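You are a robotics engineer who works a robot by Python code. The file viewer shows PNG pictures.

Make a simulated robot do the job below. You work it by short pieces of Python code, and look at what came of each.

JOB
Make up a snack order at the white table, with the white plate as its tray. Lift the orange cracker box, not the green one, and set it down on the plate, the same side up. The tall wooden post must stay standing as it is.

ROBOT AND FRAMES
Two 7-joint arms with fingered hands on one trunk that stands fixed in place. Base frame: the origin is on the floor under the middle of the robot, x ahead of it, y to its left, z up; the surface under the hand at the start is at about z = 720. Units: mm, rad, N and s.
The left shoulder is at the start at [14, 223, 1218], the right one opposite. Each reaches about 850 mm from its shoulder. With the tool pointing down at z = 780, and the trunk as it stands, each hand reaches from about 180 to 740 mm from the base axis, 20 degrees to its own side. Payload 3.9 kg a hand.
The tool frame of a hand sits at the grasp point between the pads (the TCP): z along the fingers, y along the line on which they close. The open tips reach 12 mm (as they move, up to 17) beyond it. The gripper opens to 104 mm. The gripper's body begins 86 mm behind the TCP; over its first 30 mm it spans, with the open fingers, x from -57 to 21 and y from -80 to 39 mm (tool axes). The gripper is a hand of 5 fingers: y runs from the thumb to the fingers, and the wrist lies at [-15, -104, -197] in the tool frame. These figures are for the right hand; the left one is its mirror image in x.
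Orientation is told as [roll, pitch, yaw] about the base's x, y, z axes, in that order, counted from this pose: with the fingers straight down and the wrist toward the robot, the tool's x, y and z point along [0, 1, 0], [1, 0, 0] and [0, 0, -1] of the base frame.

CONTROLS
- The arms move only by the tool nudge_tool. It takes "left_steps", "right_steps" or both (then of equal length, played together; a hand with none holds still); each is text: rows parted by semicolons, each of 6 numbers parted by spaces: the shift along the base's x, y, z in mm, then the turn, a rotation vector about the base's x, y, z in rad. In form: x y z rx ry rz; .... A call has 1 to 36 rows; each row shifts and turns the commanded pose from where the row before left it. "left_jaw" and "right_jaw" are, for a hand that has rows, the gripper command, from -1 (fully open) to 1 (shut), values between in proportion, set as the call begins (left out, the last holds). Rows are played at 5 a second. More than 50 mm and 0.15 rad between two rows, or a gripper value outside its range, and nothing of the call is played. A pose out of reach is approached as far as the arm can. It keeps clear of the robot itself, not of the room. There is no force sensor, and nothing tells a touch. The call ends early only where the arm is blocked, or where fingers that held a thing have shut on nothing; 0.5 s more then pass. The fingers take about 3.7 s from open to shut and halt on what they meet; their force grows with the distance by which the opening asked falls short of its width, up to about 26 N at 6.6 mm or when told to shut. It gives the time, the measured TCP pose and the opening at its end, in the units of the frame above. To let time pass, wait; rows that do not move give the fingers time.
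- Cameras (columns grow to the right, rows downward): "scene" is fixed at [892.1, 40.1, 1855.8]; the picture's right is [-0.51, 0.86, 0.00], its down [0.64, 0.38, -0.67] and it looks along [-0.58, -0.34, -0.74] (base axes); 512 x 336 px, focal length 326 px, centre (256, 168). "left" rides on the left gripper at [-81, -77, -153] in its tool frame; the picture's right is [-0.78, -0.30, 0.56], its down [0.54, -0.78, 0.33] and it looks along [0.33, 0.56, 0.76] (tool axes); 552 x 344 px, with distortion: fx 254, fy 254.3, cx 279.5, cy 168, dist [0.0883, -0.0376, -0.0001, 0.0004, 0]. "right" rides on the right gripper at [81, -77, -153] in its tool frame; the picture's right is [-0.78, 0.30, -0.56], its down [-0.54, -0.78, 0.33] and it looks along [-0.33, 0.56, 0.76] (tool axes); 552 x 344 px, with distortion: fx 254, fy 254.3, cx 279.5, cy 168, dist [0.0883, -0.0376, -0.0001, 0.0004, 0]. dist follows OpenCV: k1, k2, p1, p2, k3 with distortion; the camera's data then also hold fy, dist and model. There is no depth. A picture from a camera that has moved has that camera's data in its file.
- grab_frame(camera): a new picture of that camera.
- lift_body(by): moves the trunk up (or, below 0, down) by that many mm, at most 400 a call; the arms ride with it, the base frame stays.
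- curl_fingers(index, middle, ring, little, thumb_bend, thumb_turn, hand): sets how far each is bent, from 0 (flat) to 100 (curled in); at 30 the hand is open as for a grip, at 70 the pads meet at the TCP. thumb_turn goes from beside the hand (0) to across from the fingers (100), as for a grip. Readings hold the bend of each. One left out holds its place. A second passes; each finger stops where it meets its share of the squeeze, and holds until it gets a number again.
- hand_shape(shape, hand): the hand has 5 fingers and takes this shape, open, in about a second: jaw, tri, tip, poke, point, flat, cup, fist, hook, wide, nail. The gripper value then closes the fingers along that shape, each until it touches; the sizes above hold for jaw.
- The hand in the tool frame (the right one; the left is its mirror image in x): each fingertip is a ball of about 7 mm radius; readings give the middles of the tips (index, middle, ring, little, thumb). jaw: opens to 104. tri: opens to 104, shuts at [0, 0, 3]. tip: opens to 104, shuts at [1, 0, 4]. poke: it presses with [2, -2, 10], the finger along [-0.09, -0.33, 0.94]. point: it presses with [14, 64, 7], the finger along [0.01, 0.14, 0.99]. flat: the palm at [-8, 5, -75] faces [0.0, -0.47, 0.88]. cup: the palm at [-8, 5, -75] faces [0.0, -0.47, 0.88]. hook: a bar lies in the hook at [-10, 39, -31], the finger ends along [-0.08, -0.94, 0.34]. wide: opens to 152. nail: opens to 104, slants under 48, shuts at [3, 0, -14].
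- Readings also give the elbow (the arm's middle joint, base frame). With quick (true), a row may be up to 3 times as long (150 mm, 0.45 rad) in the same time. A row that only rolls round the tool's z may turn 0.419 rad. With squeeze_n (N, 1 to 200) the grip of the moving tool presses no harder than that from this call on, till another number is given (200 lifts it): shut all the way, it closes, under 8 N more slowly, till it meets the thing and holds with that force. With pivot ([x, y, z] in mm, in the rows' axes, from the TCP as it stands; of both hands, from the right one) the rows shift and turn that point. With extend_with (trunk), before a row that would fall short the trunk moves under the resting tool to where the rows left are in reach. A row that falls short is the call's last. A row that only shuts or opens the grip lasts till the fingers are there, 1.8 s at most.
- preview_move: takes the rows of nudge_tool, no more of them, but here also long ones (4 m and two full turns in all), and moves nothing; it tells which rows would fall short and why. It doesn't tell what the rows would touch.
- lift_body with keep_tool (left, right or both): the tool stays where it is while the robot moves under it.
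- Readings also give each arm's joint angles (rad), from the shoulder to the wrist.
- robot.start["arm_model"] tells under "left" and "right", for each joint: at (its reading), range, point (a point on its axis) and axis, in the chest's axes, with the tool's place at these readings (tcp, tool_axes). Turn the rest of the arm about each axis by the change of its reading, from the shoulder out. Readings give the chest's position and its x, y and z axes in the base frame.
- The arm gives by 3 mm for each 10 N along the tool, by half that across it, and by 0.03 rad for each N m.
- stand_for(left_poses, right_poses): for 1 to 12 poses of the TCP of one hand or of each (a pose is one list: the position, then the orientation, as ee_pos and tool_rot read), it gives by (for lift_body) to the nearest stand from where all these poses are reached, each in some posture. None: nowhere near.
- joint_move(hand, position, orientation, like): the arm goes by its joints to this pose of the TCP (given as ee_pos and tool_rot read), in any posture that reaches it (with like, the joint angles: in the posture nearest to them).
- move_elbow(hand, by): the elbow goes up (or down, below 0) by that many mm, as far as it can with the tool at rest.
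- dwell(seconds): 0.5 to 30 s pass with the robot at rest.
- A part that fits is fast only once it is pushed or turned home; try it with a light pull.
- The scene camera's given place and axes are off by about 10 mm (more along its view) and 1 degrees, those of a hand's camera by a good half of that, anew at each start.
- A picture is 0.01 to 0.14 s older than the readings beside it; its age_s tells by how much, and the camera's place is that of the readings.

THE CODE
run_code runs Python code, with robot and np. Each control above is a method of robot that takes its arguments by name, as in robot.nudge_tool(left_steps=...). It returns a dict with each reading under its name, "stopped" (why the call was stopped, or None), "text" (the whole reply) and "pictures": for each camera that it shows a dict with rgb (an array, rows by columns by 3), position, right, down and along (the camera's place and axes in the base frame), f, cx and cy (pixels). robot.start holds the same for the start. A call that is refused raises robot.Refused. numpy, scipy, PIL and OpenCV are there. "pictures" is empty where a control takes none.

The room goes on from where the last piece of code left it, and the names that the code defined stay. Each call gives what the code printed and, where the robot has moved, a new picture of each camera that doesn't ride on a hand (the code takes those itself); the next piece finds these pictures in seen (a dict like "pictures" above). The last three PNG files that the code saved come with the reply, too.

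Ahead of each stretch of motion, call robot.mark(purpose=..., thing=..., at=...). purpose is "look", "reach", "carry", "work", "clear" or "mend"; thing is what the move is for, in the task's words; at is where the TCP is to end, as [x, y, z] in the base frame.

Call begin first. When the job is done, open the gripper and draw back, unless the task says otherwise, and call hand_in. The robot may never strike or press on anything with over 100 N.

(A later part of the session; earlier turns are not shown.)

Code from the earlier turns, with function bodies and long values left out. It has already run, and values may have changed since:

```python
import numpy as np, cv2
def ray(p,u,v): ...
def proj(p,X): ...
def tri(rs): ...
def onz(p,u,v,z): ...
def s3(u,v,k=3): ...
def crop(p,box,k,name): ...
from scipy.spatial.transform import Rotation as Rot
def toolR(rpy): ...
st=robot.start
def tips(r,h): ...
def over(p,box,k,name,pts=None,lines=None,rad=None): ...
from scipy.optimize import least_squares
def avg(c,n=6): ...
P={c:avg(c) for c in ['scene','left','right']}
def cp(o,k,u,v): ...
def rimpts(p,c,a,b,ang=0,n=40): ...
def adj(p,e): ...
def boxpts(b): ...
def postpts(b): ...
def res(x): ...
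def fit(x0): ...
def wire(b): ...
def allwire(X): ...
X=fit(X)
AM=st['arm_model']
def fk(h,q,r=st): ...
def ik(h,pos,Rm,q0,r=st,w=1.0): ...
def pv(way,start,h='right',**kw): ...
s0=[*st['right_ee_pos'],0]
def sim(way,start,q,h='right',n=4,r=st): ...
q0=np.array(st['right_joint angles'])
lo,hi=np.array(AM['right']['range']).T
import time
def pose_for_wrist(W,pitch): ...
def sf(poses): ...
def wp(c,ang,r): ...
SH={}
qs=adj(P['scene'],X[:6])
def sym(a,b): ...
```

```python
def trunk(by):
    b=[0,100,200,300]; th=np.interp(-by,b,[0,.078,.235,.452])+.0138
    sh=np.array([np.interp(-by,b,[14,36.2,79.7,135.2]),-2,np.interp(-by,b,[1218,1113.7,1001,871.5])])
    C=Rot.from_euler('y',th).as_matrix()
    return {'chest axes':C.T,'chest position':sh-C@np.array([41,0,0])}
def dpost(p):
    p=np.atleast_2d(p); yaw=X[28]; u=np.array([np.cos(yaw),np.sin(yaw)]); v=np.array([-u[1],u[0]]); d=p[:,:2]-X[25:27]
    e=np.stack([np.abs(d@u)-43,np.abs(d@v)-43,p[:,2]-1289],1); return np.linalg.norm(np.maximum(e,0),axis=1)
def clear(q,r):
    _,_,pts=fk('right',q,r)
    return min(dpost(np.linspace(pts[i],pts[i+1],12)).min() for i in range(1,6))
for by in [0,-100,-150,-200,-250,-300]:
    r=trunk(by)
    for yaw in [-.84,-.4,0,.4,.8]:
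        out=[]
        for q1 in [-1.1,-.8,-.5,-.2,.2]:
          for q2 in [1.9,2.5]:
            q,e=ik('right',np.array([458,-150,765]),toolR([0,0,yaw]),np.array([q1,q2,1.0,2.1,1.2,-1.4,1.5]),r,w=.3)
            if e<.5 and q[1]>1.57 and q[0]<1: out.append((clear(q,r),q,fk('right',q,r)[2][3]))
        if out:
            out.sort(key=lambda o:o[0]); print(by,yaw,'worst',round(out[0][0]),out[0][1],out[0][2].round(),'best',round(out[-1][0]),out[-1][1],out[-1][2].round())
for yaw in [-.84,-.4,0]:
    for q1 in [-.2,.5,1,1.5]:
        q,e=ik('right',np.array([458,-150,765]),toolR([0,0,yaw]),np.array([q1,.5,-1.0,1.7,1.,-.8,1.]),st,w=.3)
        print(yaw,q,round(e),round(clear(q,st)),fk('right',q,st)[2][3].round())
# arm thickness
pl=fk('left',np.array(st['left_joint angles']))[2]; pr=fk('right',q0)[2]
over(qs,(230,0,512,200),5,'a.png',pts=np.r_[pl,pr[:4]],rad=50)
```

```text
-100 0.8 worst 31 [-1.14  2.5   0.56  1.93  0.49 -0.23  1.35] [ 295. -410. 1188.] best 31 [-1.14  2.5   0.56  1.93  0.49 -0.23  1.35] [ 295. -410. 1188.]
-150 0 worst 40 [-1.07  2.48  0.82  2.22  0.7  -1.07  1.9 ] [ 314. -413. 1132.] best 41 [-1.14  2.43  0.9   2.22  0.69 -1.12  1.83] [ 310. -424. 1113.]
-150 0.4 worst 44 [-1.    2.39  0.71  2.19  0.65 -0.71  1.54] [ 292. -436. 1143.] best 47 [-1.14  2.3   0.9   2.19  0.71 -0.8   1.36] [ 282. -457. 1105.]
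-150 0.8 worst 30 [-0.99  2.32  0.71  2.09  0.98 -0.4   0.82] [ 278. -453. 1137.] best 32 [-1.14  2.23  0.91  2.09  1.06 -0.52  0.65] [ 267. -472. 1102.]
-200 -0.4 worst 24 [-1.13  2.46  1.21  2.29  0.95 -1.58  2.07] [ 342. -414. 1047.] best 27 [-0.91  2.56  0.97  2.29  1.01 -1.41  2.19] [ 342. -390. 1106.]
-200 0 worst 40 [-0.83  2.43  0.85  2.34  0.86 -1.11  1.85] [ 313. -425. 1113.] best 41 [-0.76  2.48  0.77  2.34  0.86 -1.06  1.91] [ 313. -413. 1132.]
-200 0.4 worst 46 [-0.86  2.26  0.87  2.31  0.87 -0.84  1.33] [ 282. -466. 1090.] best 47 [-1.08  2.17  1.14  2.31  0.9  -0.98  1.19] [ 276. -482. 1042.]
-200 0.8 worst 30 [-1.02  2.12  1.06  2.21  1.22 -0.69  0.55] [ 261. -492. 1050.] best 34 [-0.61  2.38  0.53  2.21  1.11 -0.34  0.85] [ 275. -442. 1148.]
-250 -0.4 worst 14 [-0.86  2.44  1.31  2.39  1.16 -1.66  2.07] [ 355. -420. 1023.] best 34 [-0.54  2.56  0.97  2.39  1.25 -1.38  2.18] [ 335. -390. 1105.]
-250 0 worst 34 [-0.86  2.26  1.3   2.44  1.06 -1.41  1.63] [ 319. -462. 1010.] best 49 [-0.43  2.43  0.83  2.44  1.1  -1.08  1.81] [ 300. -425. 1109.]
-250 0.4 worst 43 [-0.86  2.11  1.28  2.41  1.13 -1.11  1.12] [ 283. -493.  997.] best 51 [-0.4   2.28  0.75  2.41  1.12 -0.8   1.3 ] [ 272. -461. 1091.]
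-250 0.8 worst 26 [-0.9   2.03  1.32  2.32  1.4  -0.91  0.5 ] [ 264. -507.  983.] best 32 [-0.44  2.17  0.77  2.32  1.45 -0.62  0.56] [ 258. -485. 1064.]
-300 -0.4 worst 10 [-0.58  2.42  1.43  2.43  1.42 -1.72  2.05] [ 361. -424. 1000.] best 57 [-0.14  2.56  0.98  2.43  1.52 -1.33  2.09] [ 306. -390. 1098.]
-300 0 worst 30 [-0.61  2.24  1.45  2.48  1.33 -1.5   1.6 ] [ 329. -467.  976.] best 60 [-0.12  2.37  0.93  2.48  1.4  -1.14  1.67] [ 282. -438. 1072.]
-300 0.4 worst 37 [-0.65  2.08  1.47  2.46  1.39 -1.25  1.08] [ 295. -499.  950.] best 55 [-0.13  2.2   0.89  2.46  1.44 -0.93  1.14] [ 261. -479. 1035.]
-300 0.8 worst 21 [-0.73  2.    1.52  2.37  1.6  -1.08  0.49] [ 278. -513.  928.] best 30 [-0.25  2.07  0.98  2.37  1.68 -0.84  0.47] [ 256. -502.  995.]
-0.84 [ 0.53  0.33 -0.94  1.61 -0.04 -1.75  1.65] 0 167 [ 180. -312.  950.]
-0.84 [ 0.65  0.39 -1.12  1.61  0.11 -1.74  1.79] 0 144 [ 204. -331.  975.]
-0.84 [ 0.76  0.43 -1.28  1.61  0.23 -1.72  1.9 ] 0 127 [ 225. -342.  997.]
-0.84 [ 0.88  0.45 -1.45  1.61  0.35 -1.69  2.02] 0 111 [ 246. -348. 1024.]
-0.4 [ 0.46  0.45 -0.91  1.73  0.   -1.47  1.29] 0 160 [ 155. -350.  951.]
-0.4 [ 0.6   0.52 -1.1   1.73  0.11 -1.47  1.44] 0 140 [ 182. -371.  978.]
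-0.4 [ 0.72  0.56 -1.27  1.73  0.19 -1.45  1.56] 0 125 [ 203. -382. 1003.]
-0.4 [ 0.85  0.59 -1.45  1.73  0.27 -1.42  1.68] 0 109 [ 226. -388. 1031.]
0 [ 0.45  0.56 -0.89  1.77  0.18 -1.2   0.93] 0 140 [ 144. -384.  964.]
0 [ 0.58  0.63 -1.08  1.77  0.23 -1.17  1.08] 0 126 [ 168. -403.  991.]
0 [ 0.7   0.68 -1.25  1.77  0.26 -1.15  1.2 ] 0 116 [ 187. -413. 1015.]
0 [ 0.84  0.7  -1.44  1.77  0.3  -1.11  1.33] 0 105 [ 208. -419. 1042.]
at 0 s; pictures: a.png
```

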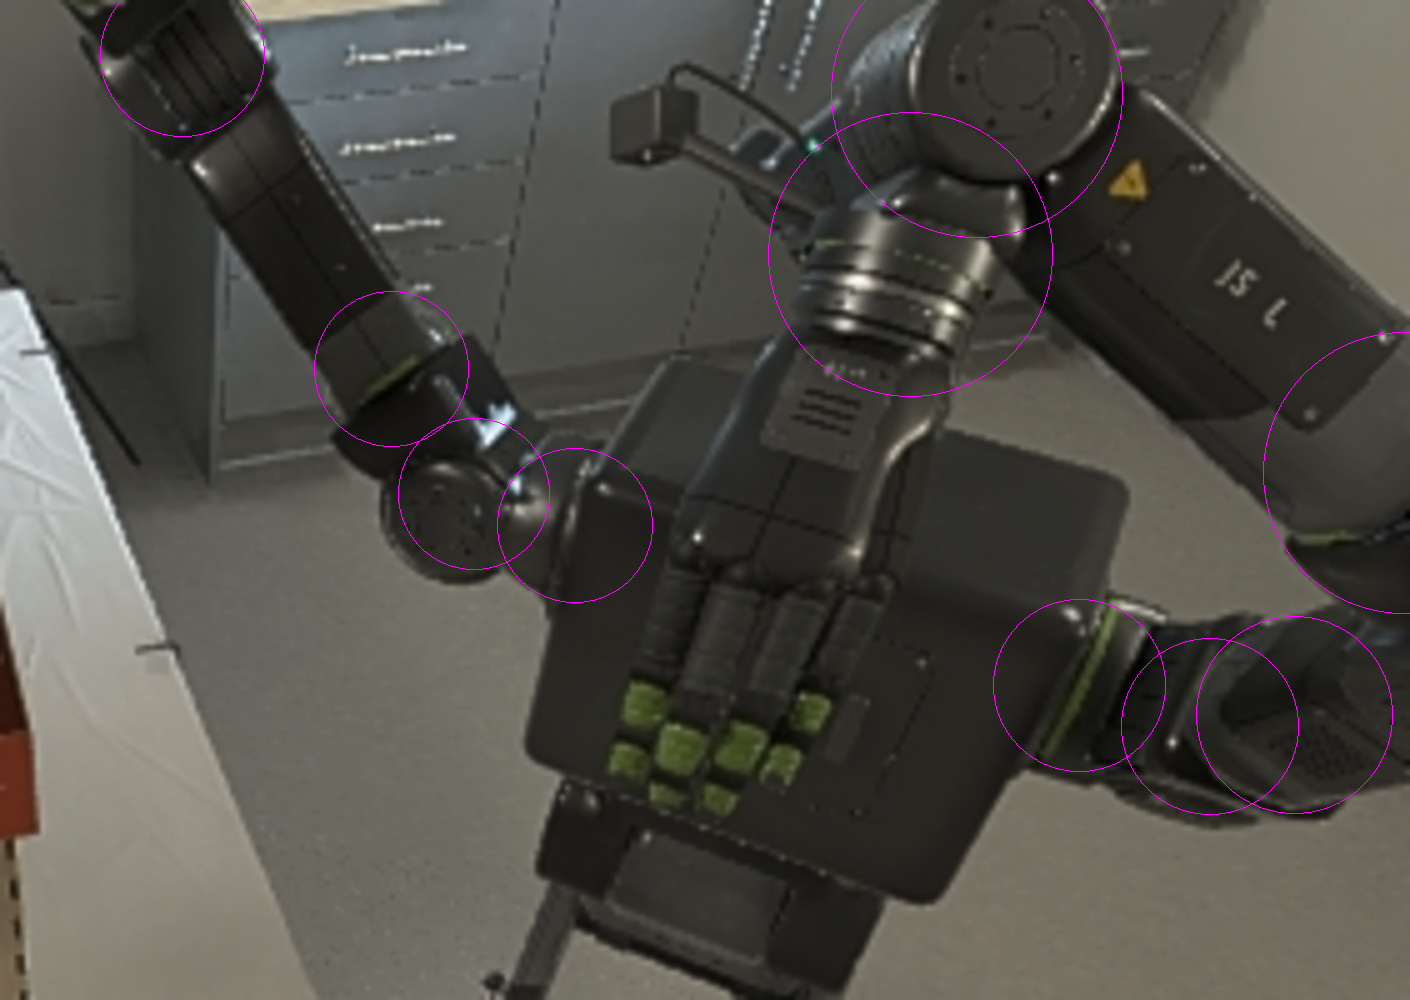

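```python
def swivel(pos,yaw,seed,r=st):
    out=[]; Rm=toolR([0,0,yaw])
    qq,e=ik('right',np.array(pos,float),Rm,seed,r,w=.3)
    for sg in (-1,1):
        q=qq.copy()
        for q1 in np.arange(qq[0],3.0 if sg>0 else -1.1,sg*.1):
            f=lambda z:(lambda p:np.r_[p[0]-pos,300*Rot.from_matrix(p[1]@Rm.T).as_rotvec()])(fk('right',np.r_[q1,z],r))
            s=least_squares(f,q[1:]); q=np.r_[q1,s.x]
            if s.cost>.1 or (q<lo).any() or (q>hi).any(): break
            out.append((q1,clear(q,r),fk('right',q,r)[2][3],q))
    return sorted(out,key=lambda o:o[0]),qq
q=np.array([2.7,.67,-2.13,1.23,1.65,-1.82,1.09])
for yaw in [-.84]:
  for pos in [[456,-370,1315],[456,-250,1345],[456,-135,1330],[456,-135,1200],[456,-135,1100],[456,-135,1000],[456,-135,900],[458,-150,770]]:
    o,q=swivel(pos,yaw,q)
    print(pos,'min-motion',q,round(clear(q,st)),fk('right',q)[2][3].round())
    print('    ',[(round(a,1),round(b),round(c[2])) for a,b,c,_ in o[::2]])
```

```text
[456, -370, 1315] min-motion [ 2.67  0.84 -2.18  1.58  1.59 -1.72  1.31] 179 [ 131. -455. 1418.]
     [(np.float64(2.4), 179, 1369), (np.float64(2.6), 179, 1400), (np.float64(2.7), 179, 1418), (np.float64(2.9), 179, 1463)]
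[456, -250, 1345] min-motion [ 2.64  0.56 -2.08  1.51  1.74 -1.79  1.49] 235 [ 162. -383. 1463.]
     [(np.float64(2.4), 216, 1425), (np.float64(2.6), 235, 1463), (np.float64(2.7), 235, 1483)]
[456, -135, 1330] min-motion [ 2.58  0.31 -2.01  1.44  1.85 -1.79  1.69] 267 [ 193. -305. 1480.]
     [(np.float64(2.4), 211, 1440), (np.float64(2.6), 267, 1480), (np.float64(2.7), 289, 1499), (np.float64(2.9), 289, 1529)]
[456, -135, 1200] min-motion [ 2.45  0.37 -2.09  1.76  1.74 -1.6   1.98] 208 [ 223. -324. 1449.]
     [(np.float64(2.1), 134, 1377), (np.float64(2.3), 183, 1425), (np.float64(2.4), 208, 1449), (np.float64(2.6), 223, 1493)]
[456, -135, 1100] min-motion [ 2.3   0.35 -2.17  1.89  1.59 -1.48  2.19] 159 [ 257. -320. 1415.]
     [(np.float64(1.8), 65, 1282), (np.float64(2.0), 89, 1335), (np.float64(2.2), 133, 1388), (np.float64(2.3), 159, 1415), (np.float64(2.5), 213, 1466)]
[456, -135, 1000] min-motion [ 2.11  0.3  -2.27  1.92  1.41 -1.38  2.38] 116 [ 294. -305. 1366.]
     [(np.float64(1.5), 60, 1197), (np.float64(1.7), 61, 1252), (np.float64(1.9), 71, 1308), (np.float64(2.1), 116, 1366), (np.float64(2.2), 149, 1396)]
[456, -135, 900] min-motion [ 1.89  0.23 -2.36  1.85  1.23 -1.3   2.52] 84 [ 324. -285. 1302.]
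     [(np.float64(1.1), 86, 1080), (np.float64(1.3), 70, 1131), (np.float64(1.5), 60, 1185), (np.float64(1.7), 59, 1242), (np.float64(1.9), 84, 1302), (np.float64(2.0), 123, 1333)]
[458, -150, 770] min-motion [ 1.59  0.17 -2.47  1.62  1.02 -1.19  2.62] 90 [ 338. -267. 1205.]
     [(np.float64(0.2), 198, 906), (np.float64(0.4), 198, 923), (np.float64(0.6), 155, 962), (np.float64(0.8), 123, 1005), (np.float64(1.0), 98, 1049), (np.float64(1.2), 79, 1096), (np.float64(1.4), 67, 1147), (np.float64(1.6), 90, 1205)]
at 0 s; pictures: none, as the robot has not moved
```

```python
import itertools
t=time.time()
for (x,y),yaw in itertools.product([(456,-50),(456,30),(380,-130),(380,-50),(330,-130)],[-.84,-.4,0]):
    q=np.array([2.58,.31,-2.01,1.44,1.85,-1.79,1.69]); s=''
    for z in [1330,1150,1000,850]:
        o,q=swivel([x,y,z],yaw,q)
        if not o: s+=' | none'; continue
        q=o[len(o)//3][3]
        s+=' | z%d q1 %.1f-%.1f worst %d low %d'%(z,o[0][0],o[-1][0],min(a[1] for a in o),o[0][1])
    print(x,y,yaw,s)
    if time.time()-t>100:break
```

```text
456 -50 -0.84  | z1330 q1 2.4-2.8 worst 249 low 249 | z1150 q1 1.9-2.6 worst 102 low 102 | z1000 q1 1.6-2.3 worst 78 low 78 | z850 q1 0.9-1.8 worst 94 low 135
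456 -50 -0.4  | z1330 q1 2.2-2.9 worst 176 low 176 | z1150 q1 1.7-2.7 worst 63 low 63 | z1000 q1 1.3-2.4 worst 58 low 72 | z850 q1 0.2-1.8 worst 69 low 270
456 -50 0  | z1330 q1 2.0-2.9 worst 105 low 105 | z1150 q1 1.5-2.7 worst 58 low 58 | z1000 q1 0.6-2.4 worst 62 low 242 | z850 q1 0.2-1.8 worst 59 low 242
456 30 -0.84  | z1330 q1 2.4-2.7 worst 277 low 277 | z1150 q1 2.0-2.6 worst 172 low 172 | z1000 q1 1.6-2.3 worst 140 low 140 | z850 q1 0.9-1.8 worst 158 low 198
456 30 -0.4  | z1330 q1 2.2-2.8 worst 207 low 207 | z1150 q1 1.8-2.8 worst 114 low 114 | z1000 q1 1.3-2.3 worst 105 low 114 | z850 q1 0.4-1.9 worst 121 low 324
456 30 0  | z1330 q1 2.1-2.9 worst 156 low 156 | z1150 q1 1.5-2.7 worst 84 low 98 | z1000 q1 0.6-2.4 worst 74 low 302 | z850 q1 0.3-1.9 worst 90 low 320
380 -130 -0.84  | z1330 q1 2.6-2.9 worst 271 low 271 | z1150 q1 2.1-2.9 worst 121 low 121 | z1000 q1 1.7-2.4 worst 67 low 67 | z850 q1 1.1-1.9 worst 59 low 104
380 -130 -0.4  | z1330 q1 2.4-2.9 worst 212 low 212 | z1150 q1 1.8-2.9 worst 92 low 92 | z1000 q1 1.3-2.4 worst 85 low 92 | z850 q1 0.0-1.8 worst 59 low 230
380 -130 0  | z1330 q1 2.1-2.9 worst 156 low 156 | z1150 q1 1.5-2.8 worst 90 low 90 | z1000 q1 0.8-2.3 worst 103 low 130 | z850 q1 0.0-1.8 worst 65 low 206
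380 -50 -0.84  | z1330 q1 2.6-3.0 worst 276 low 276 | z1150 q1 2.1-3.0 worst 126 low 126 | z1000 q1 1.7-2.5 worst 81 low 81 | z850 q1 1.2-1.9 worst 91 low 95
380 -50 -0.4  | z1330 q1 2.3-2.9 worst 203 low 203 | z1150 q1 1.9-2.9 worst 79 low 79 | z1000 q1 1.5-2.5 worst 59 low 59 | z850 q1 0.0-1.9 worst 70 low 298
380 -50 0  | z1330 q1 2.2-2.9 worst 155 low 155 | z1150 q1 1.6-2.9 worst 61 low 61 | z1000 q1 1.0-2.4 worst 69 low 100 | z850 q1 -0.0-1.9 worst 59 low 272
330 -130 -0.84  | z1330 q1 2.7-2.9 worst 293 low 293 | z1150 q1 2.2-3.0 worst 145 low 145 | z1000 q1 1.7-2.5 worst 67 low 67 | z850 q1 1.2-1.8 worst 61 low 94
330 -130 -0.4  | z1330 q1 2.4-2.9 worst 235 low 235 | z1150 q1 2.0-2.9 worst 123 low 123 | z1000 q1 1.4-2.5 worst 91 low 95 | z850 q1 -0.2-1.8 worst 60 low 258
330 -130 0  | z1330 q1 2.2-3.0 worst 177 low 177 | z1150 q1 1.6-2.9 worst 106 low 106 | none | z850 q1 -0.2-1.7 worst 71 low 234
at 0 s; pictures: none, as the robot has not moved
```

```python
m=AM['right']; PT=np.array(m['point']); AX=np.array(m['axis']); AX/=np.linalg.norm(AX,axis=1)[:,None]; AT=np.array(m['at'])
def fkv(Q,r=st):
    N=len(Q); Rr=np.tile(np.array(r['chest axes']).T,(N,1,1)); t=np.tile(np.array(r['chest position'],float),(N,1)); pts=[]
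    for i in range(7):
        pts.append(Rr@PT[i]+t); Ri=Rot.from_rotvec(np.outer(Q[:,i]-AT[i],AX[i])).as_matrix()
        t=np.einsum('nij,nj->ni',Rr,PT[i]-Ri@PT[i])+t; Rr=Rr@Ri
    return Rr@np.array(m['tcp'])+t,Rr@np.array(m['tool_axes']).T,np.stack(pts,1)
def sdbox(p,c,h,yaw=0):
    d=(p-np.array(c))@Rot.from_euler('z',yaw).as_matrix(); e=np.abs(d)-np.array(h)
    return np.linalg.norm(np.maximum(e,0),axis=-1)+np.minimum(e.max(-1),0)
sdpost=lambda p:sdbox(p,[X[25],X[26],289],[43,43,1000],X[28])
sdchest=lambda p:np.minimum(sdbox(p,[-15,0,1200],[125,150,125]),sdbox(p,[-40,0,900],[70,135,200]))
BX=np.array([[x,y,z] for x in np.linspace(-76,76,5) for y in np.linspace(-66,66,5) for z in (-41,27)])+[-4,0,0]
FG=np.array([[23,88,-20],[-15,88,-20],[-58,88,-20],[0,-88,-20]]); CAM=np.array([81,-77,-153])
def metrics(Q,r=st):
    T,Rm,J=fkv(Q,r); B=T[:,None]+np.einsum('nij,kj->nki',Rm,np.r_[BX,FG]); cam=T+Rm@CAM
    arm=np.concatenate([J[:,1,None]+(J[:,3]-J[:,1])[:,None]*np.linspace(0,1,6)[:,None],J[:,3,None]+(J[:,5]-J[:,3])[:,None]*np.linspace(0,1,8)[:,None]],1)
    return dict(T=T,R=Rm,J=J,yaw=np.arctan2(Rm[:,1,1],Rm[:,0,1]),bp=sdpost(B).min(1),bc=sdchest(B).min(1),ap=sdpost(arm).min(1)-55,
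      ac=np.minimum(sdchest(arm[:,4:]).min(1)-55,sdchest(cam)-25),ba=np.linalg.norm(B[:,:,None]-arm[:,None],axis=-1).min((1,2))-58,
      lh=np.minimum(sdbox(J[:,5],[350,-30,1560],[100,95,150])-55,sdbox(cam,[350,-30,1560],[100,95,150])-25))
def show(Q,r=st):
    M=metrics(Q,r)
    for i in range(len(Q)): print(M['T'][i].round(),round(M['yaw'][i],2),Q[i].round(2),'elb',M['J'][i,3].round(),{k:int(M[k][i]) for k in ['bp','bc','ap','ac','ba','lh']})
qa,_=ik('right',np.array([456,-370,1355]),toolR([0,0,-.838]),np.array([-.25,2.47,.57,1.58,1.81,-1.48,1.28]))
qm,e=ik('right',np.array([225,-370,1170]),toolR([0,0,0]),np.array([0,1.5,.3,2.3,2,-1.6,1.2])); print(qm,e)
qe,e=ik('right',np.array([458,-150,810]),toolR([0,0,-.3]),np.array([.45,.5,-.9,1.75,.1,-1.4,1.2]))
N=18; Qi=np.r_[np.linspace(qa,qm,8)[1:],np.linspace(qm,qe,12)[1:]]
def cost(z):
    Q=np.r_[qa[None],z.reshape(-1,7)]; M=metrics(Q); h=lambda v,m_:np.maximum(m_-v,0)
    bpm=np.interp(np.arange(len(Q)),[0,3,5],[40,45,60])
    return np.r_[np.diff(M['T'],axis=0).ravel()/40,np.diff(M['T'],2,axis=0).ravel()/25,np.diff(M['yaw'])*6,np.diff(Q,axis=0).ravel()*3,M['R'][:,:2,2].ravel()*300,(M['T'][-1]-[458,-150,810]),
      h(M['bp'],bpm)*np.r_[np.ones(len(Q)-2),.05,.05]*.3,h(M['bc'],60)*.3,h(M['ap'],70)*.3,h(M['ac'],50)*.3,h(M['ba'],50)*.3,h(M['lh'],50)*.3,h(Q-lo,.12).ravel()*30,h(hi-Q,.12).ravel()*30]
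t=time.time(); s=least_squares(cost,Qi.ravel(),max_nfev=120); print(s.cost,time.time()-t)
Qo=np.r_[qa[None],s.x.reshape(-1,7)]; show(Qo)
M=metrics(Qo); way=np.c_[M['T'],M['yaw']]
base=[[456,-370,1385,-.838],[456,-370,1315,-.838]]
print(pv(base+way.tolist()+[[458,-150,765,way[-1,3]]],s0))
```

```text
[-0.06  1.24  1.12  2.47  1.71 -2.    0.66] 0.012264883584963499
55.82204072128554 7.842909574508667
[ 456. -370. 1355.] -0.84 [-0.25  2.51  0.6   1.45  1.86 -1.54  1.19] elb [ 100. -406. 1476.] {'bp': 38, 'bc': 329, 'ap': 200, 'ac': 185, 'ba': 93, 'lh': 109}
[ 398. -356. 1359.] -0.66 [-0.13  2.34  0.72  1.66  1.82 -1.62  1.13] elb [  61. -448. 1451.] {'bp': 43, 'bc': 271, 'ap': 220, 'ac': 210, 'ba': 85, 'lh': 95}
[ 343. -344. 1360.] -0.49 [-0.04  2.19  0.84  1.82  1.84 -1.72  1.05] elb [  37. -481. 1419.] {'bp': 43, 'bc': 224, 'ap': 243, 'ac': 229, 'ba': 75, 'lh': 86}
[ 295. -335. 1352.] -0.33 [ 0.01  2.05  0.96  1.95  1.88 -1.8   0.99] elb [  25. -506. 1383.] {'bp': 44, 'bc': 173, 'ap': 262, 'ac': 216, 'ba': 63, 'lh': 83}
[ 261. -332. 1328.] -0.2 [ 0.02  1.9   1.06  2.08  1.92 -1.86  0.95] elb [  22. -527. 1341.] {'bp': 55, 'bc': 140, 'ap': 265, 'ac': 175, 'ba': 55, 'lh': 97}
[ 239. -334. 1294.] -0.09 [-0.02  1.75  1.16  2.21  1.94 -1.89  0.9 ] elb [  24. -542. 1293.] {'bp': 59, 'bc': 127, 'ap': 259, 'ac': 141, 'ba': 50, 'lh': 121}
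[ 232. -345. 1251.] 0.01 [-0.15  1.57  1.27  2.31  1.9  -1.9   0.79] elb [  22. -550. 1237.] {'bp': 59, 'bc': 135, 'ap': 242, 'ac': 121, 'ba': 49, 'lh': 144}
[ 232. -371. 1207.] 0.01 [-0.32  1.39  1.37  2.37  1.79 -1.91  0.66] elb [   4. -548. 1179.] {'bp': 59, 'bc': 160, 'ap': 224, 'ac': 127, 'ba': 52, 'lh': 173}
[ 244. -411. 1161.] -0.13 [-0.41  1.23  1.33  2.4   1.57 -1.89  0.59] elb [ -21. -538. 1133.] {'bp': 60, 'bc': 197, 'ap': 203, 'ac': 158, 'ba': 58, 'lh': 204}
[ 257. -448. 1105.] -0.28 [-0.47  1.07  1.21  2.4   1.3  -1.82  0.55] elb [ -46. -519. 1091.] {'bp': 59, 'bc': 234, 'ap': 187, 'ac': 195, 'ba': 70, 'lh': 248}
[ 271. -469. 1037.] -0.44 [-0.52  0.94  1.01  2.4   1.   -1.7   0.6 ] elb [ -69. -497. 1058.] {'bp': 62, 'bc': 260, 'ap': 172, 'ac': 221, 'ba': 83, 'lh': 298}
[ 273. -468.  961.] -0.61 [-0.57  0.83  0.77  2.4   0.68 -1.57  0.75] elb [ -92. -473. 1033.] {'bp': 64, 'bc': 277, 'ap': 157, 'ac': 217, 'ba': 95, 'lh': 339}
[ 262. -442.  886.] -0.76 [-0.64  0.77  0.47  2.41  0.35 -1.47  1.03] elb [-112. -457. 1025.] {'bp': 65, 'bc': 288, 'ap': 151, 'ac': 185, 'ba': 102, 'lh': 367}
[ 242. -392.  827.] -0.85 [-0.64  0.79  0.11  2.41  0.05 -1.48  1.36] elb [-110. -458. 1025.] {'bp': 58, 'bc': 245, 'ap': 163, 'ac': 132, 'ba': 103, 'lh': 387}
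[ 239. -319.  794.] -0.71 [-0.45  0.9  -0.36  2.4  -0.13 -1.5   1.55] elb [ -65. -474. 1022.] {'bp': 58, 'bc': 190, 'ap': 189, 'ac': 90, 'ba': 103, 'lh': 396}
[ 268. -248.  782.] -0.48 [-0.04  0.92 -0.84  2.33 -0.14 -1.54  1.57] elb [  15. -473. 1006.] {'bp': 60, 'bc': 175, 'ap': 194, 'ac': 73, 'ba': 103, 'lh': 392}
[ 315. -192.  784.] -0.29 [ 0.32  0.84 -1.12  2.24 -0.03 -1.52  1.51] elb [  91. -454.  999.] {'bp': 58, 'bc': 203, 'ap': 167, 'ac': 85, 'ba': 103, 'lh': 378}
[ 383. -165.  794.] -0.21 [ 0.52  0.74 -1.14  2.08  0.12 -1.46  1.39] elb [ 144. -430. 1000.] {'bp': 45, 'bc': 267, 'ap': 119, 'ac': 120, 'ba': 103, 'lh': 364}
[ 458. -150.  810.] -0.19 [ 0.66  0.62 -1.09  1.87  0.23 -1.42  1.26] elb [ 186. -398. 1002.] {'bp': 68, 'bc': 341, 'ap': 79, 'ac': 157, 'ba': 103, 'lh': 348}
every row is in reach
at 0 s; pictures: scene
```

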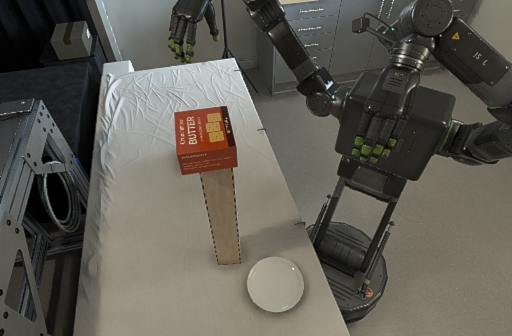

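```python
def cost2(z):
    Q=np.r_[qa[None],z.reshape(-1,7)]; M=metrics(Q); h=lambda v,m_:np.maximum(m_-v,0)
    bpm=np.interp(np.arange(len(Q)),[0,3,5],[35,40,55])
    return np.r_[np.diff(M['T'],axis=0).ravel()/30,np.diff(M['T'],2,axis=0).ravel()/20,np.diff(M['yaw'])*9,np.diff(Q,axis=0).ravel()*3,M['R'][:,:2,2].ravel()*300,(M['T'][-1]-[458,-150,812]),
      h(M['bp'],bpm)*.3,h(M['T'][:-1,2],825)*.3,h(M['bc'],60)*.3,h(M['ap'],60)*.3,h(M['ac'],45)*.3,h(M['ba'],45)*.3,h(M['lh'],50)*.3,h(Q-lo,.10).ravel()*30,h(hi-Q,.10).ravel()*30]
def seed(way):
    q=qa.copy();Q=[];W=np.array(way,float);d=np.r_[0,np.cumsum(np.linalg.norm(np.diff(W[:,:3],axis=0),axis=1))]
    for s_ in np.linspace(0,d[-1],N+1)[1:]:
        w=[np.interp(s_,d,W[:,i]) for i in range(4)]; q,e=ik('right',np.array(w[:3]),toolR([0,0,w[3]]),q,w=10);Q.append(q)
    return np.array(Q)
RES=[]
for Qi in [Qo[1:],seed([[456,-370,1355,-.84],[260,-340,1340,0],[230,-330,1200,.6],[270,-230,1050,1.1],[330,-150,920,.7],[458,-150,812,-.2]])]:
    s=least_squares(cost2,Qi.ravel(),max_nfev=300); print(s.cost)
    Q=np.r_[qa[None],s.x.reshape(-1,7)]; show(Q); M=metrics(Q); way=np.c_[M['T'],M['yaw']]; RES.append((Q,way))
    print(np.linalg.norm(np.diff(way[:,:3],axis=0),axis=1).sum(),pv(base+way.tolist()+[[458,-150,765,way[-1,3]]],s0))
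print([onz(qs,*s3(*u),720).round() for u in [(705,175),(1050,1008),(310,215),(225,1000)]])
```

```text
79.52234214265258
[ 456. -370. 1355.] -0.84 [-0.25  2.51  0.6   1.45  1.86 -1.54  1.19] elb [ 100. -406. 1476.] {'bp': 38, 'bc': 329, 'ap': 200, 'ac': 185, 'ba': 93, 'lh': 109}
[ 402. -356. 1358.] -0.67 [-0.14  2.35  0.72  1.65  1.82 -1.62  1.13] elb [  64. -446. 1453.] {'bp': 42, 'bc': 275, 'ap': 218, 'ac': 209, 'ba': 86, 'lh': 95}
[ 351. -344. 1359.] -0.51 [-0.06  2.21  0.83  1.8   1.83 -1.71  1.07] elb [  41. -478. 1423.] {'bp': 42, 'bc': 229, 'ap': 238, 'ac': 227, 'ba': 77, 'lh': 85}
[ 306. -336. 1352.] -0.36 [-0.01  2.07  0.95  1.93  1.86 -1.79  1.01] elb [  29. -503. 1388.] {'bp': 39, 'bc': 185, 'ap': 255, 'ac': 224, 'ba': 66, 'lh': 82}
[ 270. -335. 1329.] -0.24 [-0.    1.92  1.05  2.06  1.89 -1.85  0.97] elb [  25. -525. 1346.] {'bp': 47, 'bc': 150, 'ap': 260, 'ac': 182, 'ba': 56, 'lh': 93}
[ 245. -341. 1295.] -0.13 [-0.04  1.75  1.16  2.19  1.91 -1.9   0.91] elb [  25. -542. 1294.] {'bp': 54, 'bc': 135, 'ap': 255, 'ac': 148, 'ba': 49, 'lh': 119}
[ 236. -357. 1250.] -0.06 [-0.16  1.56  1.27  2.3   1.85 -1.93  0.81] elb [  22. -550. 1233.] {'bp': 54, 'bc': 146, 'ap': 239, 'ac': 129, 'ba': 46, 'lh': 145}
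[ 240. -386. 1201.] -0.09 [-0.34  1.38  1.36  2.37  1.71 -1.92  0.7 ] elb [   1. -548. 1175.] {'bp': 54, 'bc': 173, 'ap': 216, 'ac': 137, 'ba': 50, 'lh': 173}
[ 248. -417. 1148.] -0.18 [-0.43  1.2   1.3   2.41  1.5  -1.88  0.61] elb [ -26. -535. 1124.] {'bp': 54, 'bc': 203, 'ap': 197, 'ac': 164, 'ba': 59, 'lh': 210}
[ 260. -444. 1089.] -0.28 [-0.49  1.04  1.16  2.42  1.25 -1.78  0.56] elb [ -52. -515. 1083.] {'bp': 54, 'bc': 232, 'ap': 182, 'ac': 193, 'ba': 74, 'lh': 254}
[ 271. -458. 1022.] -0.41 [-0.54  0.91  0.97  2.43  0.97 -1.65  0.59] elb [ -76. -492. 1053.] {'bp': 55, 'bc': 251, 'ap': 169, 'ac': 212, 'ba': 87, 'lh': 302}
[ 273. -454.  953.] -0.56 [-0.6   0.82  0.74  2.43  0.67 -1.53  0.74] elb [ -98. -471. 1034.] {'bp': 55, 'bc': 266, 'ap': 157, 'ac': 215, 'ba': 97, 'lh': 339}
[ 262. -434.  889.] -0.69 [-0.66  0.78  0.48  2.43  0.38 -1.44  1.  ] elb [-115. -460. 1031.] {'bp': 58, 'bc': 277, 'ap': 154, 'ac': 181, 'ba': 103, 'lh': 363}
[ 245. -393.  844.] -0.79 [-0.67  0.83  0.17  2.44  0.12 -1.46  1.32] elb [-109. -468. 1037.] {'bp': 53, 'bc': 247, 'ap': 164, 'ac': 134, 'ba': 103, 'lh': 376}
[ 246. -323.  825.] -0.69 [-0.44  0.94 -0.29  2.47 -0.04 -1.56  1.51] elb [ -57. -483. 1031.] {'bp': 52, 'bc': 198, 'ap': 181, 'ac': 82, 'ba': 103, 'lh': 369}
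[ 273. -251.  824.] -0.51 [-0.01  0.92 -0.76  2.44 -0.05 -1.65  1.52] elb [  22. -475. 1009.] {'bp': 53, 'bc': 182, 'ap': 188, 'ac': 50, 'ba': 101, 'lh': 350}
[ 320. -194.  825.] -0.35 [ 0.34  0.82 -1.03  2.33  0.04 -1.67  1.48] elb [  98. -451.  998.] {'bp': 54, 'bc': 208, 'ap': 163, 'ac': 65, 'ba': 98, 'lh': 336}
[ 382. -157.  824.] -0.25 [ 0.54  0.71 -1.1   2.14  0.15 -1.6   1.39] elb [ 152. -422.  997.] {'bp': 53, 'bc': 266, 'ap': 121, 'ac': 107, 'ba': 101, 'lh': 334}
[ 458. -150.  812.] -0.23 [ 0.66  0.61 -1.09  1.87  0.22 -1.45  1.29] elb [ 188. -395. 1000.] {'bp': 67, 'bc': 342, 'ap': 80, 'ac': 155, 'ba': 103, 'lh': 346}
1115.4672622381445 every row is in reach
38.20652707577641
[ 456. -370. 1355.] -0.84 [-0.25  2.51  0.6   1.45  1.86 -1.54  1.19] elb [ 100. -406. 1476.] {'bp': 38, 'bc': 329, 'ap': 200, 'ac': 185, 'ba': 93, 'lh': 109}
[ 411. -352. 1358.] -0.68 [-0.1   2.44  0.6   1.63  1.89 -1.53  1.12] elb [  59. -427. 1471.] {'bp': 42, 'bc': 280, 'ap': 218, 'ac': 199, 'ba': 93, 'lh': 90}
[ 367. -335. 1359.] -0.52 [ 0.04  2.36  0.6   1.77  1.94 -1.53  1.04] elb [  24. -445. 1459.] {'bp': 43, 'bc': 235, 'ap': 238, 'ac': 209, 'ba': 92, 'lh': 76}
[ 325. -318. 1356.] -0.37 [ 0.17  2.29  0.6   1.89  2.01 -1.53  0.96] elb [  -5. -462. 1442.] {'bp': 39, 'bc': 195, 'ap': 256, 'ac': 218, 'ba': 91, 'lh': 65}
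[ 287. -305. 1344.] -0.21 [ 0.29  2.21  0.59  2.01  2.07 -1.53  0.88] elb [ -27. -479. 1419.] {'bp': 47, 'bc': 145, 'ap': 269, 'ac': 192, 'ba': 90, 'lh': 61}
[ 259. -295. 1323.] -0.06 [ 0.41  2.12  0.55  2.12  2.12 -1.52  0.8 ] elb [ -40. -497. 1390.] {'bp': 57, 'bc': 111, 'ap': 270, 'ac': 155, 'ba': 91, 'lh': 80}
[ 240. -289. 1297.] 0.09 [ 0.51  2.01  0.48  2.22  2.14 -1.5   0.72] elb [ -43. -515. 1357.] {'bp': 54, 'bc': 92, 'ap': 263, 'ac': 122, 'ba': 93, 'lh': 104}
[ 233. -283. 1264.] 0.24 [ 0.6   1.89  0.39  2.32  2.13 -1.49  0.62] elb [ -32. -532. 1320.] {'bp': 54, 'bc': 89, 'ap': 244, 'ac': 96, 'ba': 82, 'lh': 123}
[ 237. -277. 1230.] 0.4 [ 0.68  1.75  0.25  2.39  2.08 -1.48  0.52] elb [ -11. -544. 1279.] {'bp': 54, 'bc': 94, 'ap': 216, 'ac': 78, 'ba': 78, 'lh': 135}
[ 251. -269. 1196.] 0.55 [ 0.76  1.58  0.09  2.42  1.99 -1.49  0.42] elb [  24. -550. 1236.] {'bp': 54, 'bc': 102, 'ap': 179, 'ac': 73, 'ba': 88, 'lh': 143}
[ 277. -255. 1164.] 0.63 [ 0.84  1.38 -0.09  2.43  1.82 -1.55  0.39] elb [  73. -544. 1189.] {'bp': 54, 'bc': 111, 'ap': 137, 'ac': 77, 'ba': 91, 'lh': 142}
[ 304. -236. 1128.] 0.67 [ 0.82  1.23 -0.21  2.43  1.64 -1.56  0.39] elb [ 109. -530. 1154.] {'bp': 54, 'bc': 120, 'ap': 101, 'ac': 83, 'ba': 91, 'lh': 144}
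[ 329. -217. 1089.] 0.65 [ 0.77  1.11 -0.32  2.42  1.43 -1.55  0.4 ] elb [ 130. -513. 1121.] {'bp': 54, 'bc': 132, 'ap': 80, 'ac': 94, 'ba': 93, 'lh': 152}
[ 352. -201. 1045.] 0.62 [ 0.68  1.02 -0.41  2.39  1.22 -1.52  0.41] elb [ 139. -497. 1089.] {'bp': 55, 'bc': 149, 'ap': 72, 'ac': 110, 'ba': 95, 'lh': 169}
[ 373. -188. 1000.] 0.58 [ 0.6   0.93 -0.49  2.34  1.03 -1.47  0.41] elb [ 141. -479. 1059.] {'bp': 54, 'bc': 172, 'ap': 66, 'ac': 129, 'ba': 97, 'lh': 195}
[ 394. -175.  954.] 0.53 [ 0.53  0.84 -0.56  2.26  0.86 -1.41  0.4 ] elb [ 140. -461. 1031.] {'bp': 55, 'bc': 206, 'ap': 63, 'ac': 151, 'ba': 100, 'lh': 229}
[ 415. -165.  907.] 0.49 [ 0.48  0.76 -0.62  2.15  0.71 -1.34  0.39] elb [ 138. -440. 1006.] {'bp': 54, 'bc': 247, 'ap': 63, 'ac': 159, 'ba': 103, 'lh': 267}
[ 436. -157.  859.] 0.44 [ 0.44  0.68 -0.66  2.01  0.59 -1.25  0.38] elb [ 136. -420.  986.] {'bp': 56, 'bc': 293, 'ap': 62, 'ac': 162, 'ba': 103, 'lh': 309}
[ 458. -150.  812.] 0.39 [ 0.42  0.6  -0.7   1.85  0.5  -1.15  0.38] elb [ 137. -397.  969.] {'bp': 54, 'bc': 339, 'ap': 62, 'ac': 164, 'ba': 103, 'lh': 353}
814.961614736407 right hand would fall short: row 20, 21, 22 (row 20: joint 1, 2 at its end (1 is at the shoulder); short by 17.0 mm and 0.017 rad; another posture of the arm reaches the last pose; with extend_with the robot looks for a place from which the rows are in reach)
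[array([ -804., -1137.,   720.]), array([484., 137., 720.]), array([ -233., -1792.,   720.]), array([ 927., -637.,  720.])]
at 0 s; pictures: scene
```

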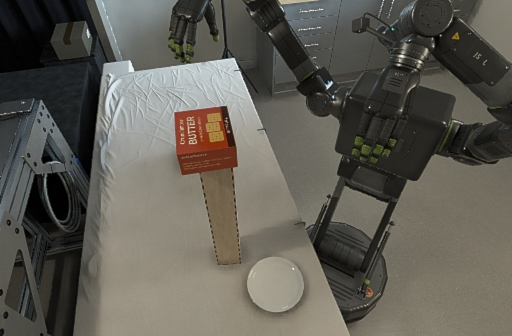

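```python
def simq(way,q,n=4,r=st):
    Q=[q];E=0
    for a,b in zip(way[:-1],way[1:]):
        for x in np.linspace(a,b,n+1)[1:]:
            q,e=ik('right',x[:3],toolR([0,0,x[3]]),q,r); E=max(E,e)
        Q.append(q)
    return np.array(Q),E
for a in [0,.2,.4,.6,.8,1]:
    Q=RES[0][0]*(1-a)+RES[1][0]*a; M=metrics(Q); way=np.c_[M['T'],M['yaw']]; way[-1,:3]=[458,-150,812]
    Qs,E=simq(way,qa); Ms=metrics(Qs)
    print(a,round(np.linalg.norm(np.diff(way[:,:3],axis=0),axis=1).sum()),'sim err',round(E),Qs[-1],{k:int(Ms[k].min()) for k in ['bp','bc','ap','ac','ba','lh']})
    print('   ',pv(base+way.tolist()+[[458,-150,765,way[-1,3]]],s0))
    if a==0: show(Qs)
```

```text
0 1116 sim err 0 [ 0.21  0.12 -0.37  1.87 -0.18 -1.47  0.59] {'bp': 38, 'bc': 135, 'ap': 130, 'ac': 50, 'ba': 40, 'lh': 82}
    every row is in reach
[ 456. -370. 1355.] -0.84 [-0.25  2.51  0.6   1.45  1.86 -1.54  1.19] elb [ 100. -406. 1476.] {'bp': 38, 'bc': 329, 'ap': 200, 'ac': 185, 'ba': 93, 'lh': 109}
[ 402. -356. 1358.] -0.67 [-0.09  2.4   0.63  1.65  1.87 -1.56  1.12] elb [  55. -436. 1464.] {'bp': 42, 'bc': 275, 'ap': 220, 'ac': 204, 'ba': 90, 'lh': 95}
[ 351. -344. 1359.] -0.51 [ 0.05  2.28  0.66  1.8   1.9  -1.6   1.04] elb [  20. -463. 1441.] {'bp': 42, 'bc': 229, 'ap': 242, 'ac': 219, 'ba': 86, 'lh': 85}
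[ 306. -336. 1352.] -0.36 [ 0.18  2.16  0.68  1.93  1.95 -1.65  0.96] elb [  -3. -488. 1411.] {'bp': 39, 'bc': 185, 'ap': 260, 'ac': 224, 'ba': 81, 'lh': 82}
[ 270. -335. 1329.] -0.24 [ 0.28  2.01  0.69  2.06  1.96 -1.71  0.91] elb [ -13. -513. 1368.] {'bp': 47, 'bc': 150, 'ap': 264, 'ac': 182, 'ba': 74, 'lh': 93}
[ 245. -341. 1295.] -0.13 [ 0.38  1.82  0.68  2.19  1.95 -1.79  0.86] elb [  -6. -537. 1310.] {'bp': 54, 'bc': 135, 'ap': 259, 'ac': 148, 'ba': 63, 'lh': 119}
[ 236. -357. 1250.] -0.06 [ 0.43  1.56  0.68  2.3   1.85 -1.94  0.81] elb [  24. -550. 1231.] {'bp': 54, 'bc': 146, 'ap': 239, 'ac': 129, 'ba': 45, 'lh': 145}
[ 240. -386. 1201.] -0.09 [-0.02  1.35  1.08  2.37  1.69 -2.    0.71] elb [  20. -546. 1164.] {'bp': 54, 'bc': 173, 'ap': 216, 'ac': 137, 'ba': 40, 'lh': 173}
[ 248. -417. 1148.] -0.18 [-0.16  1.16  1.11  2.41  1.47 -1.99  0.6 ] elb [   1. -530. 1103.] {'bp': 54, 'bc': 203, 'ap': 197, 'ac': 164, 'ba': 45, 'lh': 210}
[ 260. -444. 1089.] -0.28 [-0.28  0.98  1.04  2.42  1.2  -1.91  0.51] elb [ -25. -505. 1055.] {'bp': 54, 'bc': 232, 'ap': 182, 'ac': 193, 'ba': 61, 'lh': 254}
[ 271. -458. 1022.] -0.41 [-0.38  0.84  0.91  2.43  0.92 -1.76  0.51] elb [ -55. -477. 1022.] {'bp': 55, 'bc': 251, 'ap': 169, 'ac': 212, 'ba': 78, 'lh': 302}
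[ 273. -454.  953.] -0.56 [-0.45  0.7   0.71  2.43  0.63 -1.63  0.61] elb [ -83. -444.  995.] {'bp': 55, 'bc': 266, 'ap': 157, 'ac': 196, 'ba': 91, 'lh': 339}
[ 262. -434.  889.] -0.69 [-0.5   0.55  0.51  2.43  0.32 -1.54  0.73] elb [-108. -402.  971.] {'bp': 58, 'bc': 277, 'ap': 154, 'ac': 167, 'ba': 96, 'lh': 363}
[ 245. -393.  844.] -0.79 [-0.54  0.4   0.31  2.44  0.03 -1.5   0.84] elb [-129. -357.  954.] {'bp': 53, 'bc': 247, 'ap': 164, 'ac': 134, 'ba': 99, 'lh': 376}
[ 246. -323.  825.] -0.69 [-0.53  0.33  0.06  2.47 -0.18 -1.48  0.86] elb [-130. -328.  942.] {'bp': 52, 'bc': 198, 'ap': 181, 'ac': 82, 'ba': 100, 'lh': 369}
[ 273. -251.  824.] -0.51 [-0.39  0.29 -0.18  2.44 -0.28 -1.53  0.78] elb [ -94. -312.  921.] {'bp': 53, 'bc': 182, 'ap': 188, 'ac': 50, 'ba': 98, 'lh': 350}
[ 320. -194.  825.] -0.35 [-0.2   0.23 -0.33  2.33 -0.28 -1.56  0.69] elb [ -35. -290.  901.] {'bp': 54, 'bc': 208, 'ap': 183, 'ac': 51, 'ba': 95, 'lh': 336}
[ 382. -157.  824.] -0.25 [ 0.01  0.16 -0.39  2.14 -0.24 -1.56  0.62] elb [  31. -268.  894.] {'bp': 53, 'bc': 266, 'ap': 168, 'ac': 66, 'ba': 95, 'lh': 334}
[ 458. -150.  812.] -0.23 [ 0.21  0.12 -0.37  1.87 -0.18 -1.47  0.59] elb [  93. -254.  901.] {'bp': 67, 'bc': 342, 'ap': 130, 'ac': 67, 'ba': 99, 'lh': 346}
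0.2 1009 sim err 0 [ 0.25  0.26 -0.46  1.88 -0.01 -1.43  0.6 ] {'bp': -11, 'bc': 125, 'ap': 106, 'ac': 63, 'ba': 45, 'lh': 76}
    every row is in reach
0.4 923 sim err 0 [ 0.38  0.5  -0.69  1.88  0.2  -1.34  0.74] {'bp': -31, 'bc': 116, 'ap': 84, 'ac': 80, 'ba': 71, 'lh': 71}
    every row is in reach
0.6 858 sim err 75 [-1.14  2.56  0.43  2.04  0.35 -0.57  2.09] {'bp': -14, 'bc': 105, 'ap': 21, 'ac': 96, 'ba': 79, 'lh': 68}
    right hand would fall short: row 19, 20, 21, 22 (row 19: joint 1, 2 at its end (1 is at the shoulder); short by 16.0 mm and 0.017 rad; another posture of the arm reaches the last pose; with extend_with the robot looks for a place from which the rows are in reach)
0.8 819 sim err 71 [-1.14  2.56  0.42  2.02  0.27 -0.5   2.06] {'bp': 25, 'bc': 97, 'ap': 18, 'ac': 84, 'ba': 81, 'lh': 64}
    right hand would fall short: row 20, 21, 22 (row 20: joint 1, 2 at its end (1 is at the shoulder); short by 34.0 mm and 0.0 rad; another posture of the arm reaches the last pose; with extend_with the robot looks for a place from which the rows are in reach)
1 815 sim err 67 [-1.14  2.56  0.4   2.    0.19 -0.43  2.04] {'bp': 28, 'bc': 89, 'ap': 14, 'ac': 73, 'ba': 78, 'lh': 61}
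    right hand would fall short: row 20, 21, 22 (row 20: joint 1, 2 at its end (1 is at the shoulder); short by 17.0 mm and 0.017 rad; another posture of the arm reaches the last pose; with extend_with the robot looks for a place from which the rows are in reach)
at 0 s; pictures: scene
```

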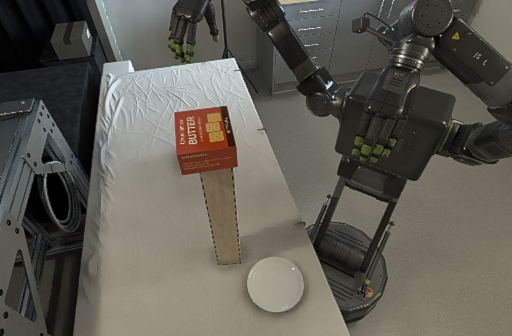

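```python
def nullv(Q):
    N_=len(Q); Rr=np.tile(np.eye(3),(N_,1,1)); t=np.zeros((N_,3)); cols=[]
    for i in range(7):
        p=Rr@PT[i]+t; a=Rr@AX[i]; cols.append(np.c_[np.cross(p,a)/300,a]); Ri=Rot.from_rotvec(np.outer(Q[:,i]-AT[i],AX[i])).as_matrix()
        t=np.einsum('nij,nj->ni',Rr,PT[i]-Ri@PT[i])+t; Rr=Rr@Ri
    J=np.stack(cols,2); n=np.stack([(-1)**i*np.linalg.det(np.delete(J,i,2)) for i in range(7)],1)
    return n/np.linalg.norm(n,axis=1)[:,None]
def cost3(z):
    Q=np.r_[qa[None],z.reshape(-1,7)]
    return np.r_[cost2(z),(nullv((Q[1:]+Q[:-1])/2)*np.diff(Q,axis=0)).sum(1)*80]
RES3=[]
for a in [.45,1]:
    Qi=(RES[0][0]*(1-a)+RES[1][0]*a)[1:]
    s=least_squares(cost3,Qi.ravel(),max_nfev=130); print(s.cost)
    Q=np.r_[qa[None],s.x.reshape(-1,7)]; M=metrics(Q); way=np.c_[M['T'],M['yaw']]; RES3.append((Q,way))
    Qs,E=simq(way,qa); show(Qs)
    print(E,np.linalg.norm(np.diff(way[:,:3],axis=0),axis=1).sum(),pv(base+way.tolist()+[[458,-150,765,way[-1,3]]],s0))
```

```text
43.810359954956176
[ 456. -370. 1355.] -0.84 [-0.25  2.51  0.6   1.45  1.86 -1.54  1.19] elb [ 100. -406. 1476.] {'bp': 38, 'bc': 329, 'ap': 200, 'ac': 185, 'ba': 93, 'lh': 109}
[ 411. -362. 1359.] -0.7 [-0.11  2.41  0.62  1.61  1.86 -1.56  1.13] elb [  61. -433. 1466.] {'bp': 42, 'bc': 285, 'ap': 217, 'ac': 202, 'ba': 91, 'lh': 100}
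[ 366. -353. 1361.] -0.56 [ 0.01  2.31  0.64  1.75  1.89 -1.59  1.05] elb [  29. -457. 1448.] {'bp': 44, 'bc': 246, 'ap': 236, 'ac': 216, 'ba': 87, 'lh': 93}
[ 324. -344. 1359.] -0.42 [ 0.13  2.21  0.67  1.86  1.92 -1.64  0.97] elb [   5. -479. 1423.] {'bp': 43, 'bc': 209, 'ap': 256, 'ac': 228, 'ba': 82, 'lh': 88}
[ 287. -337. 1350.] -0.27 [ 0.23  2.1   0.69  1.96  1.97 -1.68  0.89] elb [ -10. -500. 1393.] {'bp': 46, 'bc': 166, 'ap': 270, 'ac': 209, 'ba': 77, 'lh': 89}
[ 260. -335. 1326.] -0.14 [ 0.31  1.96  0.7   2.08  1.98 -1.72  0.84] elb [ -12. -521. 1352.] {'bp': 55, 'bc': 140, 'ap': 269, 'ac': 174, 'ba': 72, 'lh': 105}
[ 240. -333. 1295.] -0.0 [ 0.38  1.79  0.7   2.19  1.99 -1.77  0.77] elb [  -3. -540. 1302.] {'bp': 56, 'bc': 127, 'ap': 261, 'ac': 142, 'ba': 66, 'lh': 128}
[ 227. -328. 1261.] 0.16 [ 0.41  1.61  0.71  2.29  1.99 -1.83  0.69] elb [  17. -549. 1249.] {'bp': 61, 'bc': 124, 'ap': 249, 'ac': 119, 'ba': 60, 'lh': 150}
[ 222. -319. 1226.] 0.33 [ 0.41  1.45  0.72  2.37  1.99 -1.85  0.58] elb [  38. -549. 1198.] {'bp': 54, 'bc': 125, 'ap': 230, 'ac': 105, 'ba': 59, 'lh': 169}
[ 227. -305. 1193.] 0.52 [ 0.37  1.32  0.68  2.42  1.97 -1.83  0.43] elb [  52. -543. 1159.] {'bp': 54, 'bc': 121, 'ap': 201, 'ac': 100, 'ba': 59, 'lh': 182}
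[ 247. -285. 1160.] 0.71 [ 0.34  1.27  0.54  2.43  1.91 -1.72  0.24] elb [  57. -538. 1140.] {'bp': 54, 'bc': 120, 'ap': 158, 'ac': 101, 'ba': 70, 'lh': 186}
[ 275. -263. 1124.] 0.77 [ 0.34  1.29  0.3   2.44  1.78 -1.54  0.17] elb [  58. -539. 1144.] {'bp': 54, 'bc': 124, 'ap': 115, 'ac': 96, 'ba': 92, 'lh': 182}
[ 304. -236. 1085.] 0.75 [ 0.52  1.22 -0.07  2.45  1.56 -1.47  0.24] elb [  85. -530. 1129.] {'bp': 53, 'bc': 124, 'ap': 88, 'ac': 89, 'ba': 97, 'lh': 177}
[ 335. -212. 1041.] 0.67 [ 0.56  1.07 -0.29  2.43  1.28 -1.48  0.33] elb [ 114. -507. 1089.] {'bp': 54, 'bc': 136, 'ap': 75, 'ac': 98, 'ba': 97, 'lh': 182}
[ 361. -193.  995.] 0.57 [ 0.53  0.95 -0.44  2.38  1.02 -1.47  0.41] elb [ 127. -484. 1055.] {'bp': 57, 'bc': 162, 'ap': 74, 'ac': 118, 'ba': 97, 'lh': 202}
[ 386. -178.  949.] 0.48 [ 0.49  0.84 -0.55  2.29  0.8  -1.44  0.46] elb [ 132. -460. 1026.] {'bp': 56, 'bc': 203, 'ap': 73, 'ac': 145, 'ba': 99, 'lh': 232}
[ 410. -166.  903.] 0.4 [ 0.46  0.75 -0.62  2.18  0.63 -1.37  0.49] elb [ 133. -438. 1002.] {'bp': 59, 'bc': 248, 'ap': 73, 'ac': 150, 'ba': 102, 'lh': 268}
[ 434. -157.  858.] 0.35 [ 0.43  0.67 -0.68  2.03  0.51 -1.28  0.49] elb [ 134. -417.  983.] {'bp': 58, 'bc': 295, 'ap': 71, 'ac': 155, 'ba': 103, 'lh': 309}
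[ 458. -150.  812.] 0.32 [ 0.42  0.59 -0.72  1.86  0.43 -1.17  0.48] elb [ 138. -395.  968.] {'bp': 59, 'bc': 342, 'ap': 68, 'ac': 163, 'ba': 103, 'lh': 352}
0.003034002567523529 832.747772942887 every row is in reach
44.36880302156244
[ 456. -370. 1355.] -0.84 [-0.25  2.51  0.6   1.45  1.86 -1.54  1.19] elb [ 100. -406. 1476.] {'bp': 38, 'bc': 329, 'ap': 200, 'ac': 185, 'ba': 93, 'lh': 109}
[ 407. -374. 1358.] -0.74 [-0.1   2.4   0.6   1.61  1.85 -1.57  1.13] elb [  57. -436. 1463.] {'bp': 42, 'bc': 289, 'ap': 216, 'ac': 204, 'ba': 90, 'lh': 112}
[ 358. -376. 1360.] -0.63 [ 0.05  2.28  0.6   1.75  1.86 -1.63  1.06] elb [  20. -464. 1441.] {'bp': 44, 'bc': 253, 'ap': 237, 'ac': 219, 'ba': 84, 'lh': 114}
[ 311. -373. 1358.] -0.5 [ 0.2   2.16  0.61  1.87  1.88 -1.69  0.98] elb [  -6. -488. 1410.] {'bp': 41, 'bc': 218, 'ap': 259, 'ac': 233, 'ba': 77, 'lh': 114}
[ 271. -366. 1347.] -0.34 [ 0.33  2.03  0.63  1.98  1.92 -1.76  0.89] elb [ -20. -510. 1373.] {'bp': 46, 'bc': 175, 'ap': 275, 'ac': 213, 'ba': 68, 'lh': 115}
[ 246. -359. 1316.] -0.2 [ 0.42  1.88  0.63  2.11  1.94 -1.81  0.85] elb [ -16. -532. 1325.] {'bp': 62, 'bc': 151, 'ap': 272, 'ac': 174, 'ba': 60, 'lh': 128}
[ 230. -346. 1278.] -0.02 [ 0.49  1.69  0.64  2.24  1.95 -1.86  0.78] elb [   5. -547. 1269.] {'bp': 63, 'bc': 134, 'ap': 260, 'ac': 136, 'ba': 54, 'lh': 143}
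[ 223. -328. 1238.] 0.2 [ 0.49  1.5   0.65  2.35  1.97 -1.88  0.68] elb [  33. -550. 1215.] {'bp': 61, 'bc': 124, 'ap': 239, 'ac': 108, 'ba': 53, 'lh': 158}
[ 229. -303. 1202.] 0.45 [ 0.46  1.37  0.6   2.42  1.96 -1.82  0.52] elb [  52. -546. 1175.] {'bp': 54, 'bc': 117, 'ap': 207, 'ac': 93, 'ba': 65, 'lh': 169}
[ 252. -277. 1170.] 0.66 [ 0.43  1.35  0.43  2.43  1.91 -1.65  0.32] elb [  56. -544. 1167.] {'bp': 54, 'bc': 115, 'ap': 160, 'ac': 89, 'ba': 78, 'lh': 168}
[ 283. -253. 1139.] 0.72 [ 0.62  1.4   0.    2.43  1.8  -1.45  0.26] elb [  60. -546. 1185.] {'bp': 54, 'bc': 119, 'ap': 116, 'ac': 86, 'ba': 97, 'lh': 159}
[ 309. -231. 1105.] 0.72 [ 0.73  1.24 -0.22  2.43  1.6  -1.48  0.31] elb [ 100. -531. 1147.] {'bp': 54, 'bc': 123, 'ap': 88, 'ac': 87, 'ba': 96, 'lh': 160}
[ 332. -213. 1067.] 0.69 [ 0.71  1.13 -0.35  2.42  1.39 -1.47  0.35] elb [ 120. -516. 1118.] {'bp': 54, 'bc': 134, 'ap': 75, 'ac': 96, 'ba': 97, 'lh': 165}
[ 352. -198. 1027.] 0.65 [ 0.65  1.05 -0.46  2.39  1.2  -1.44  0.38] elb [ 130. -502. 1091.] {'bp': 54, 'bc': 149, 'ap': 69, 'ac': 110, 'ba': 99, 'lh': 182}
[ 373. -186.  985.] 0.6 [ 0.6   0.97 -0.55  2.33  1.02 -1.39  0.39] elb [ 135. -486. 1065.] {'bp': 56, 'bc': 175, 'ap': 65, 'ac': 129, 'ba': 101, 'lh': 208}
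[ 393. -175.  942.] 0.55 [ 0.55  0.89 -0.63  2.24  0.86 -1.34  0.4 ] elb [ 137. -469. 1040.] {'bp': 55, 'bc': 210, 'ap': 61, 'ac': 149, 'ba': 103, 'lh': 240}
[ 414. -165.  899.] 0.5 [ 0.51  0.81 -0.69  2.14  0.72 -1.28  0.42] elb [ 139. -450. 1018.] {'bp': 54, 'bc': 250, 'ap': 61, 'ac': 161, 'ba': 103, 'lh': 275}
[ 435. -157.  855.] 0.44 [ 0.48  0.72 -0.74  2.01  0.6  -1.21  0.43] elb [ 141. -429.  997.] {'bp': 56, 'bc': 295, 'ap': 60, 'ac': 165, 'ba': 103, 'lh': 313}
[ 458. -150.  812.] 0.38 [ 0.46  0.64 -0.77  1.85  0.5  -1.12  0.45] elb [ 144. -407.  980.] {'bp': 54, 'bc': 339, 'ap': 59, 'ac': 170, 'ba': 103, 'lh': 353}
0.010637987220628645 844.8215542590158 right hand would fall short: row 20, 21, 22 (row 20: joint 1, 2 at its end (1 is at the shoulder); short by 19.0 mm and 0.017 rad; another posture of the arm reaches the last pose; with extend_with the robot looks for a place from which the rows are in reach)
at 0 s; pictures: scene
```

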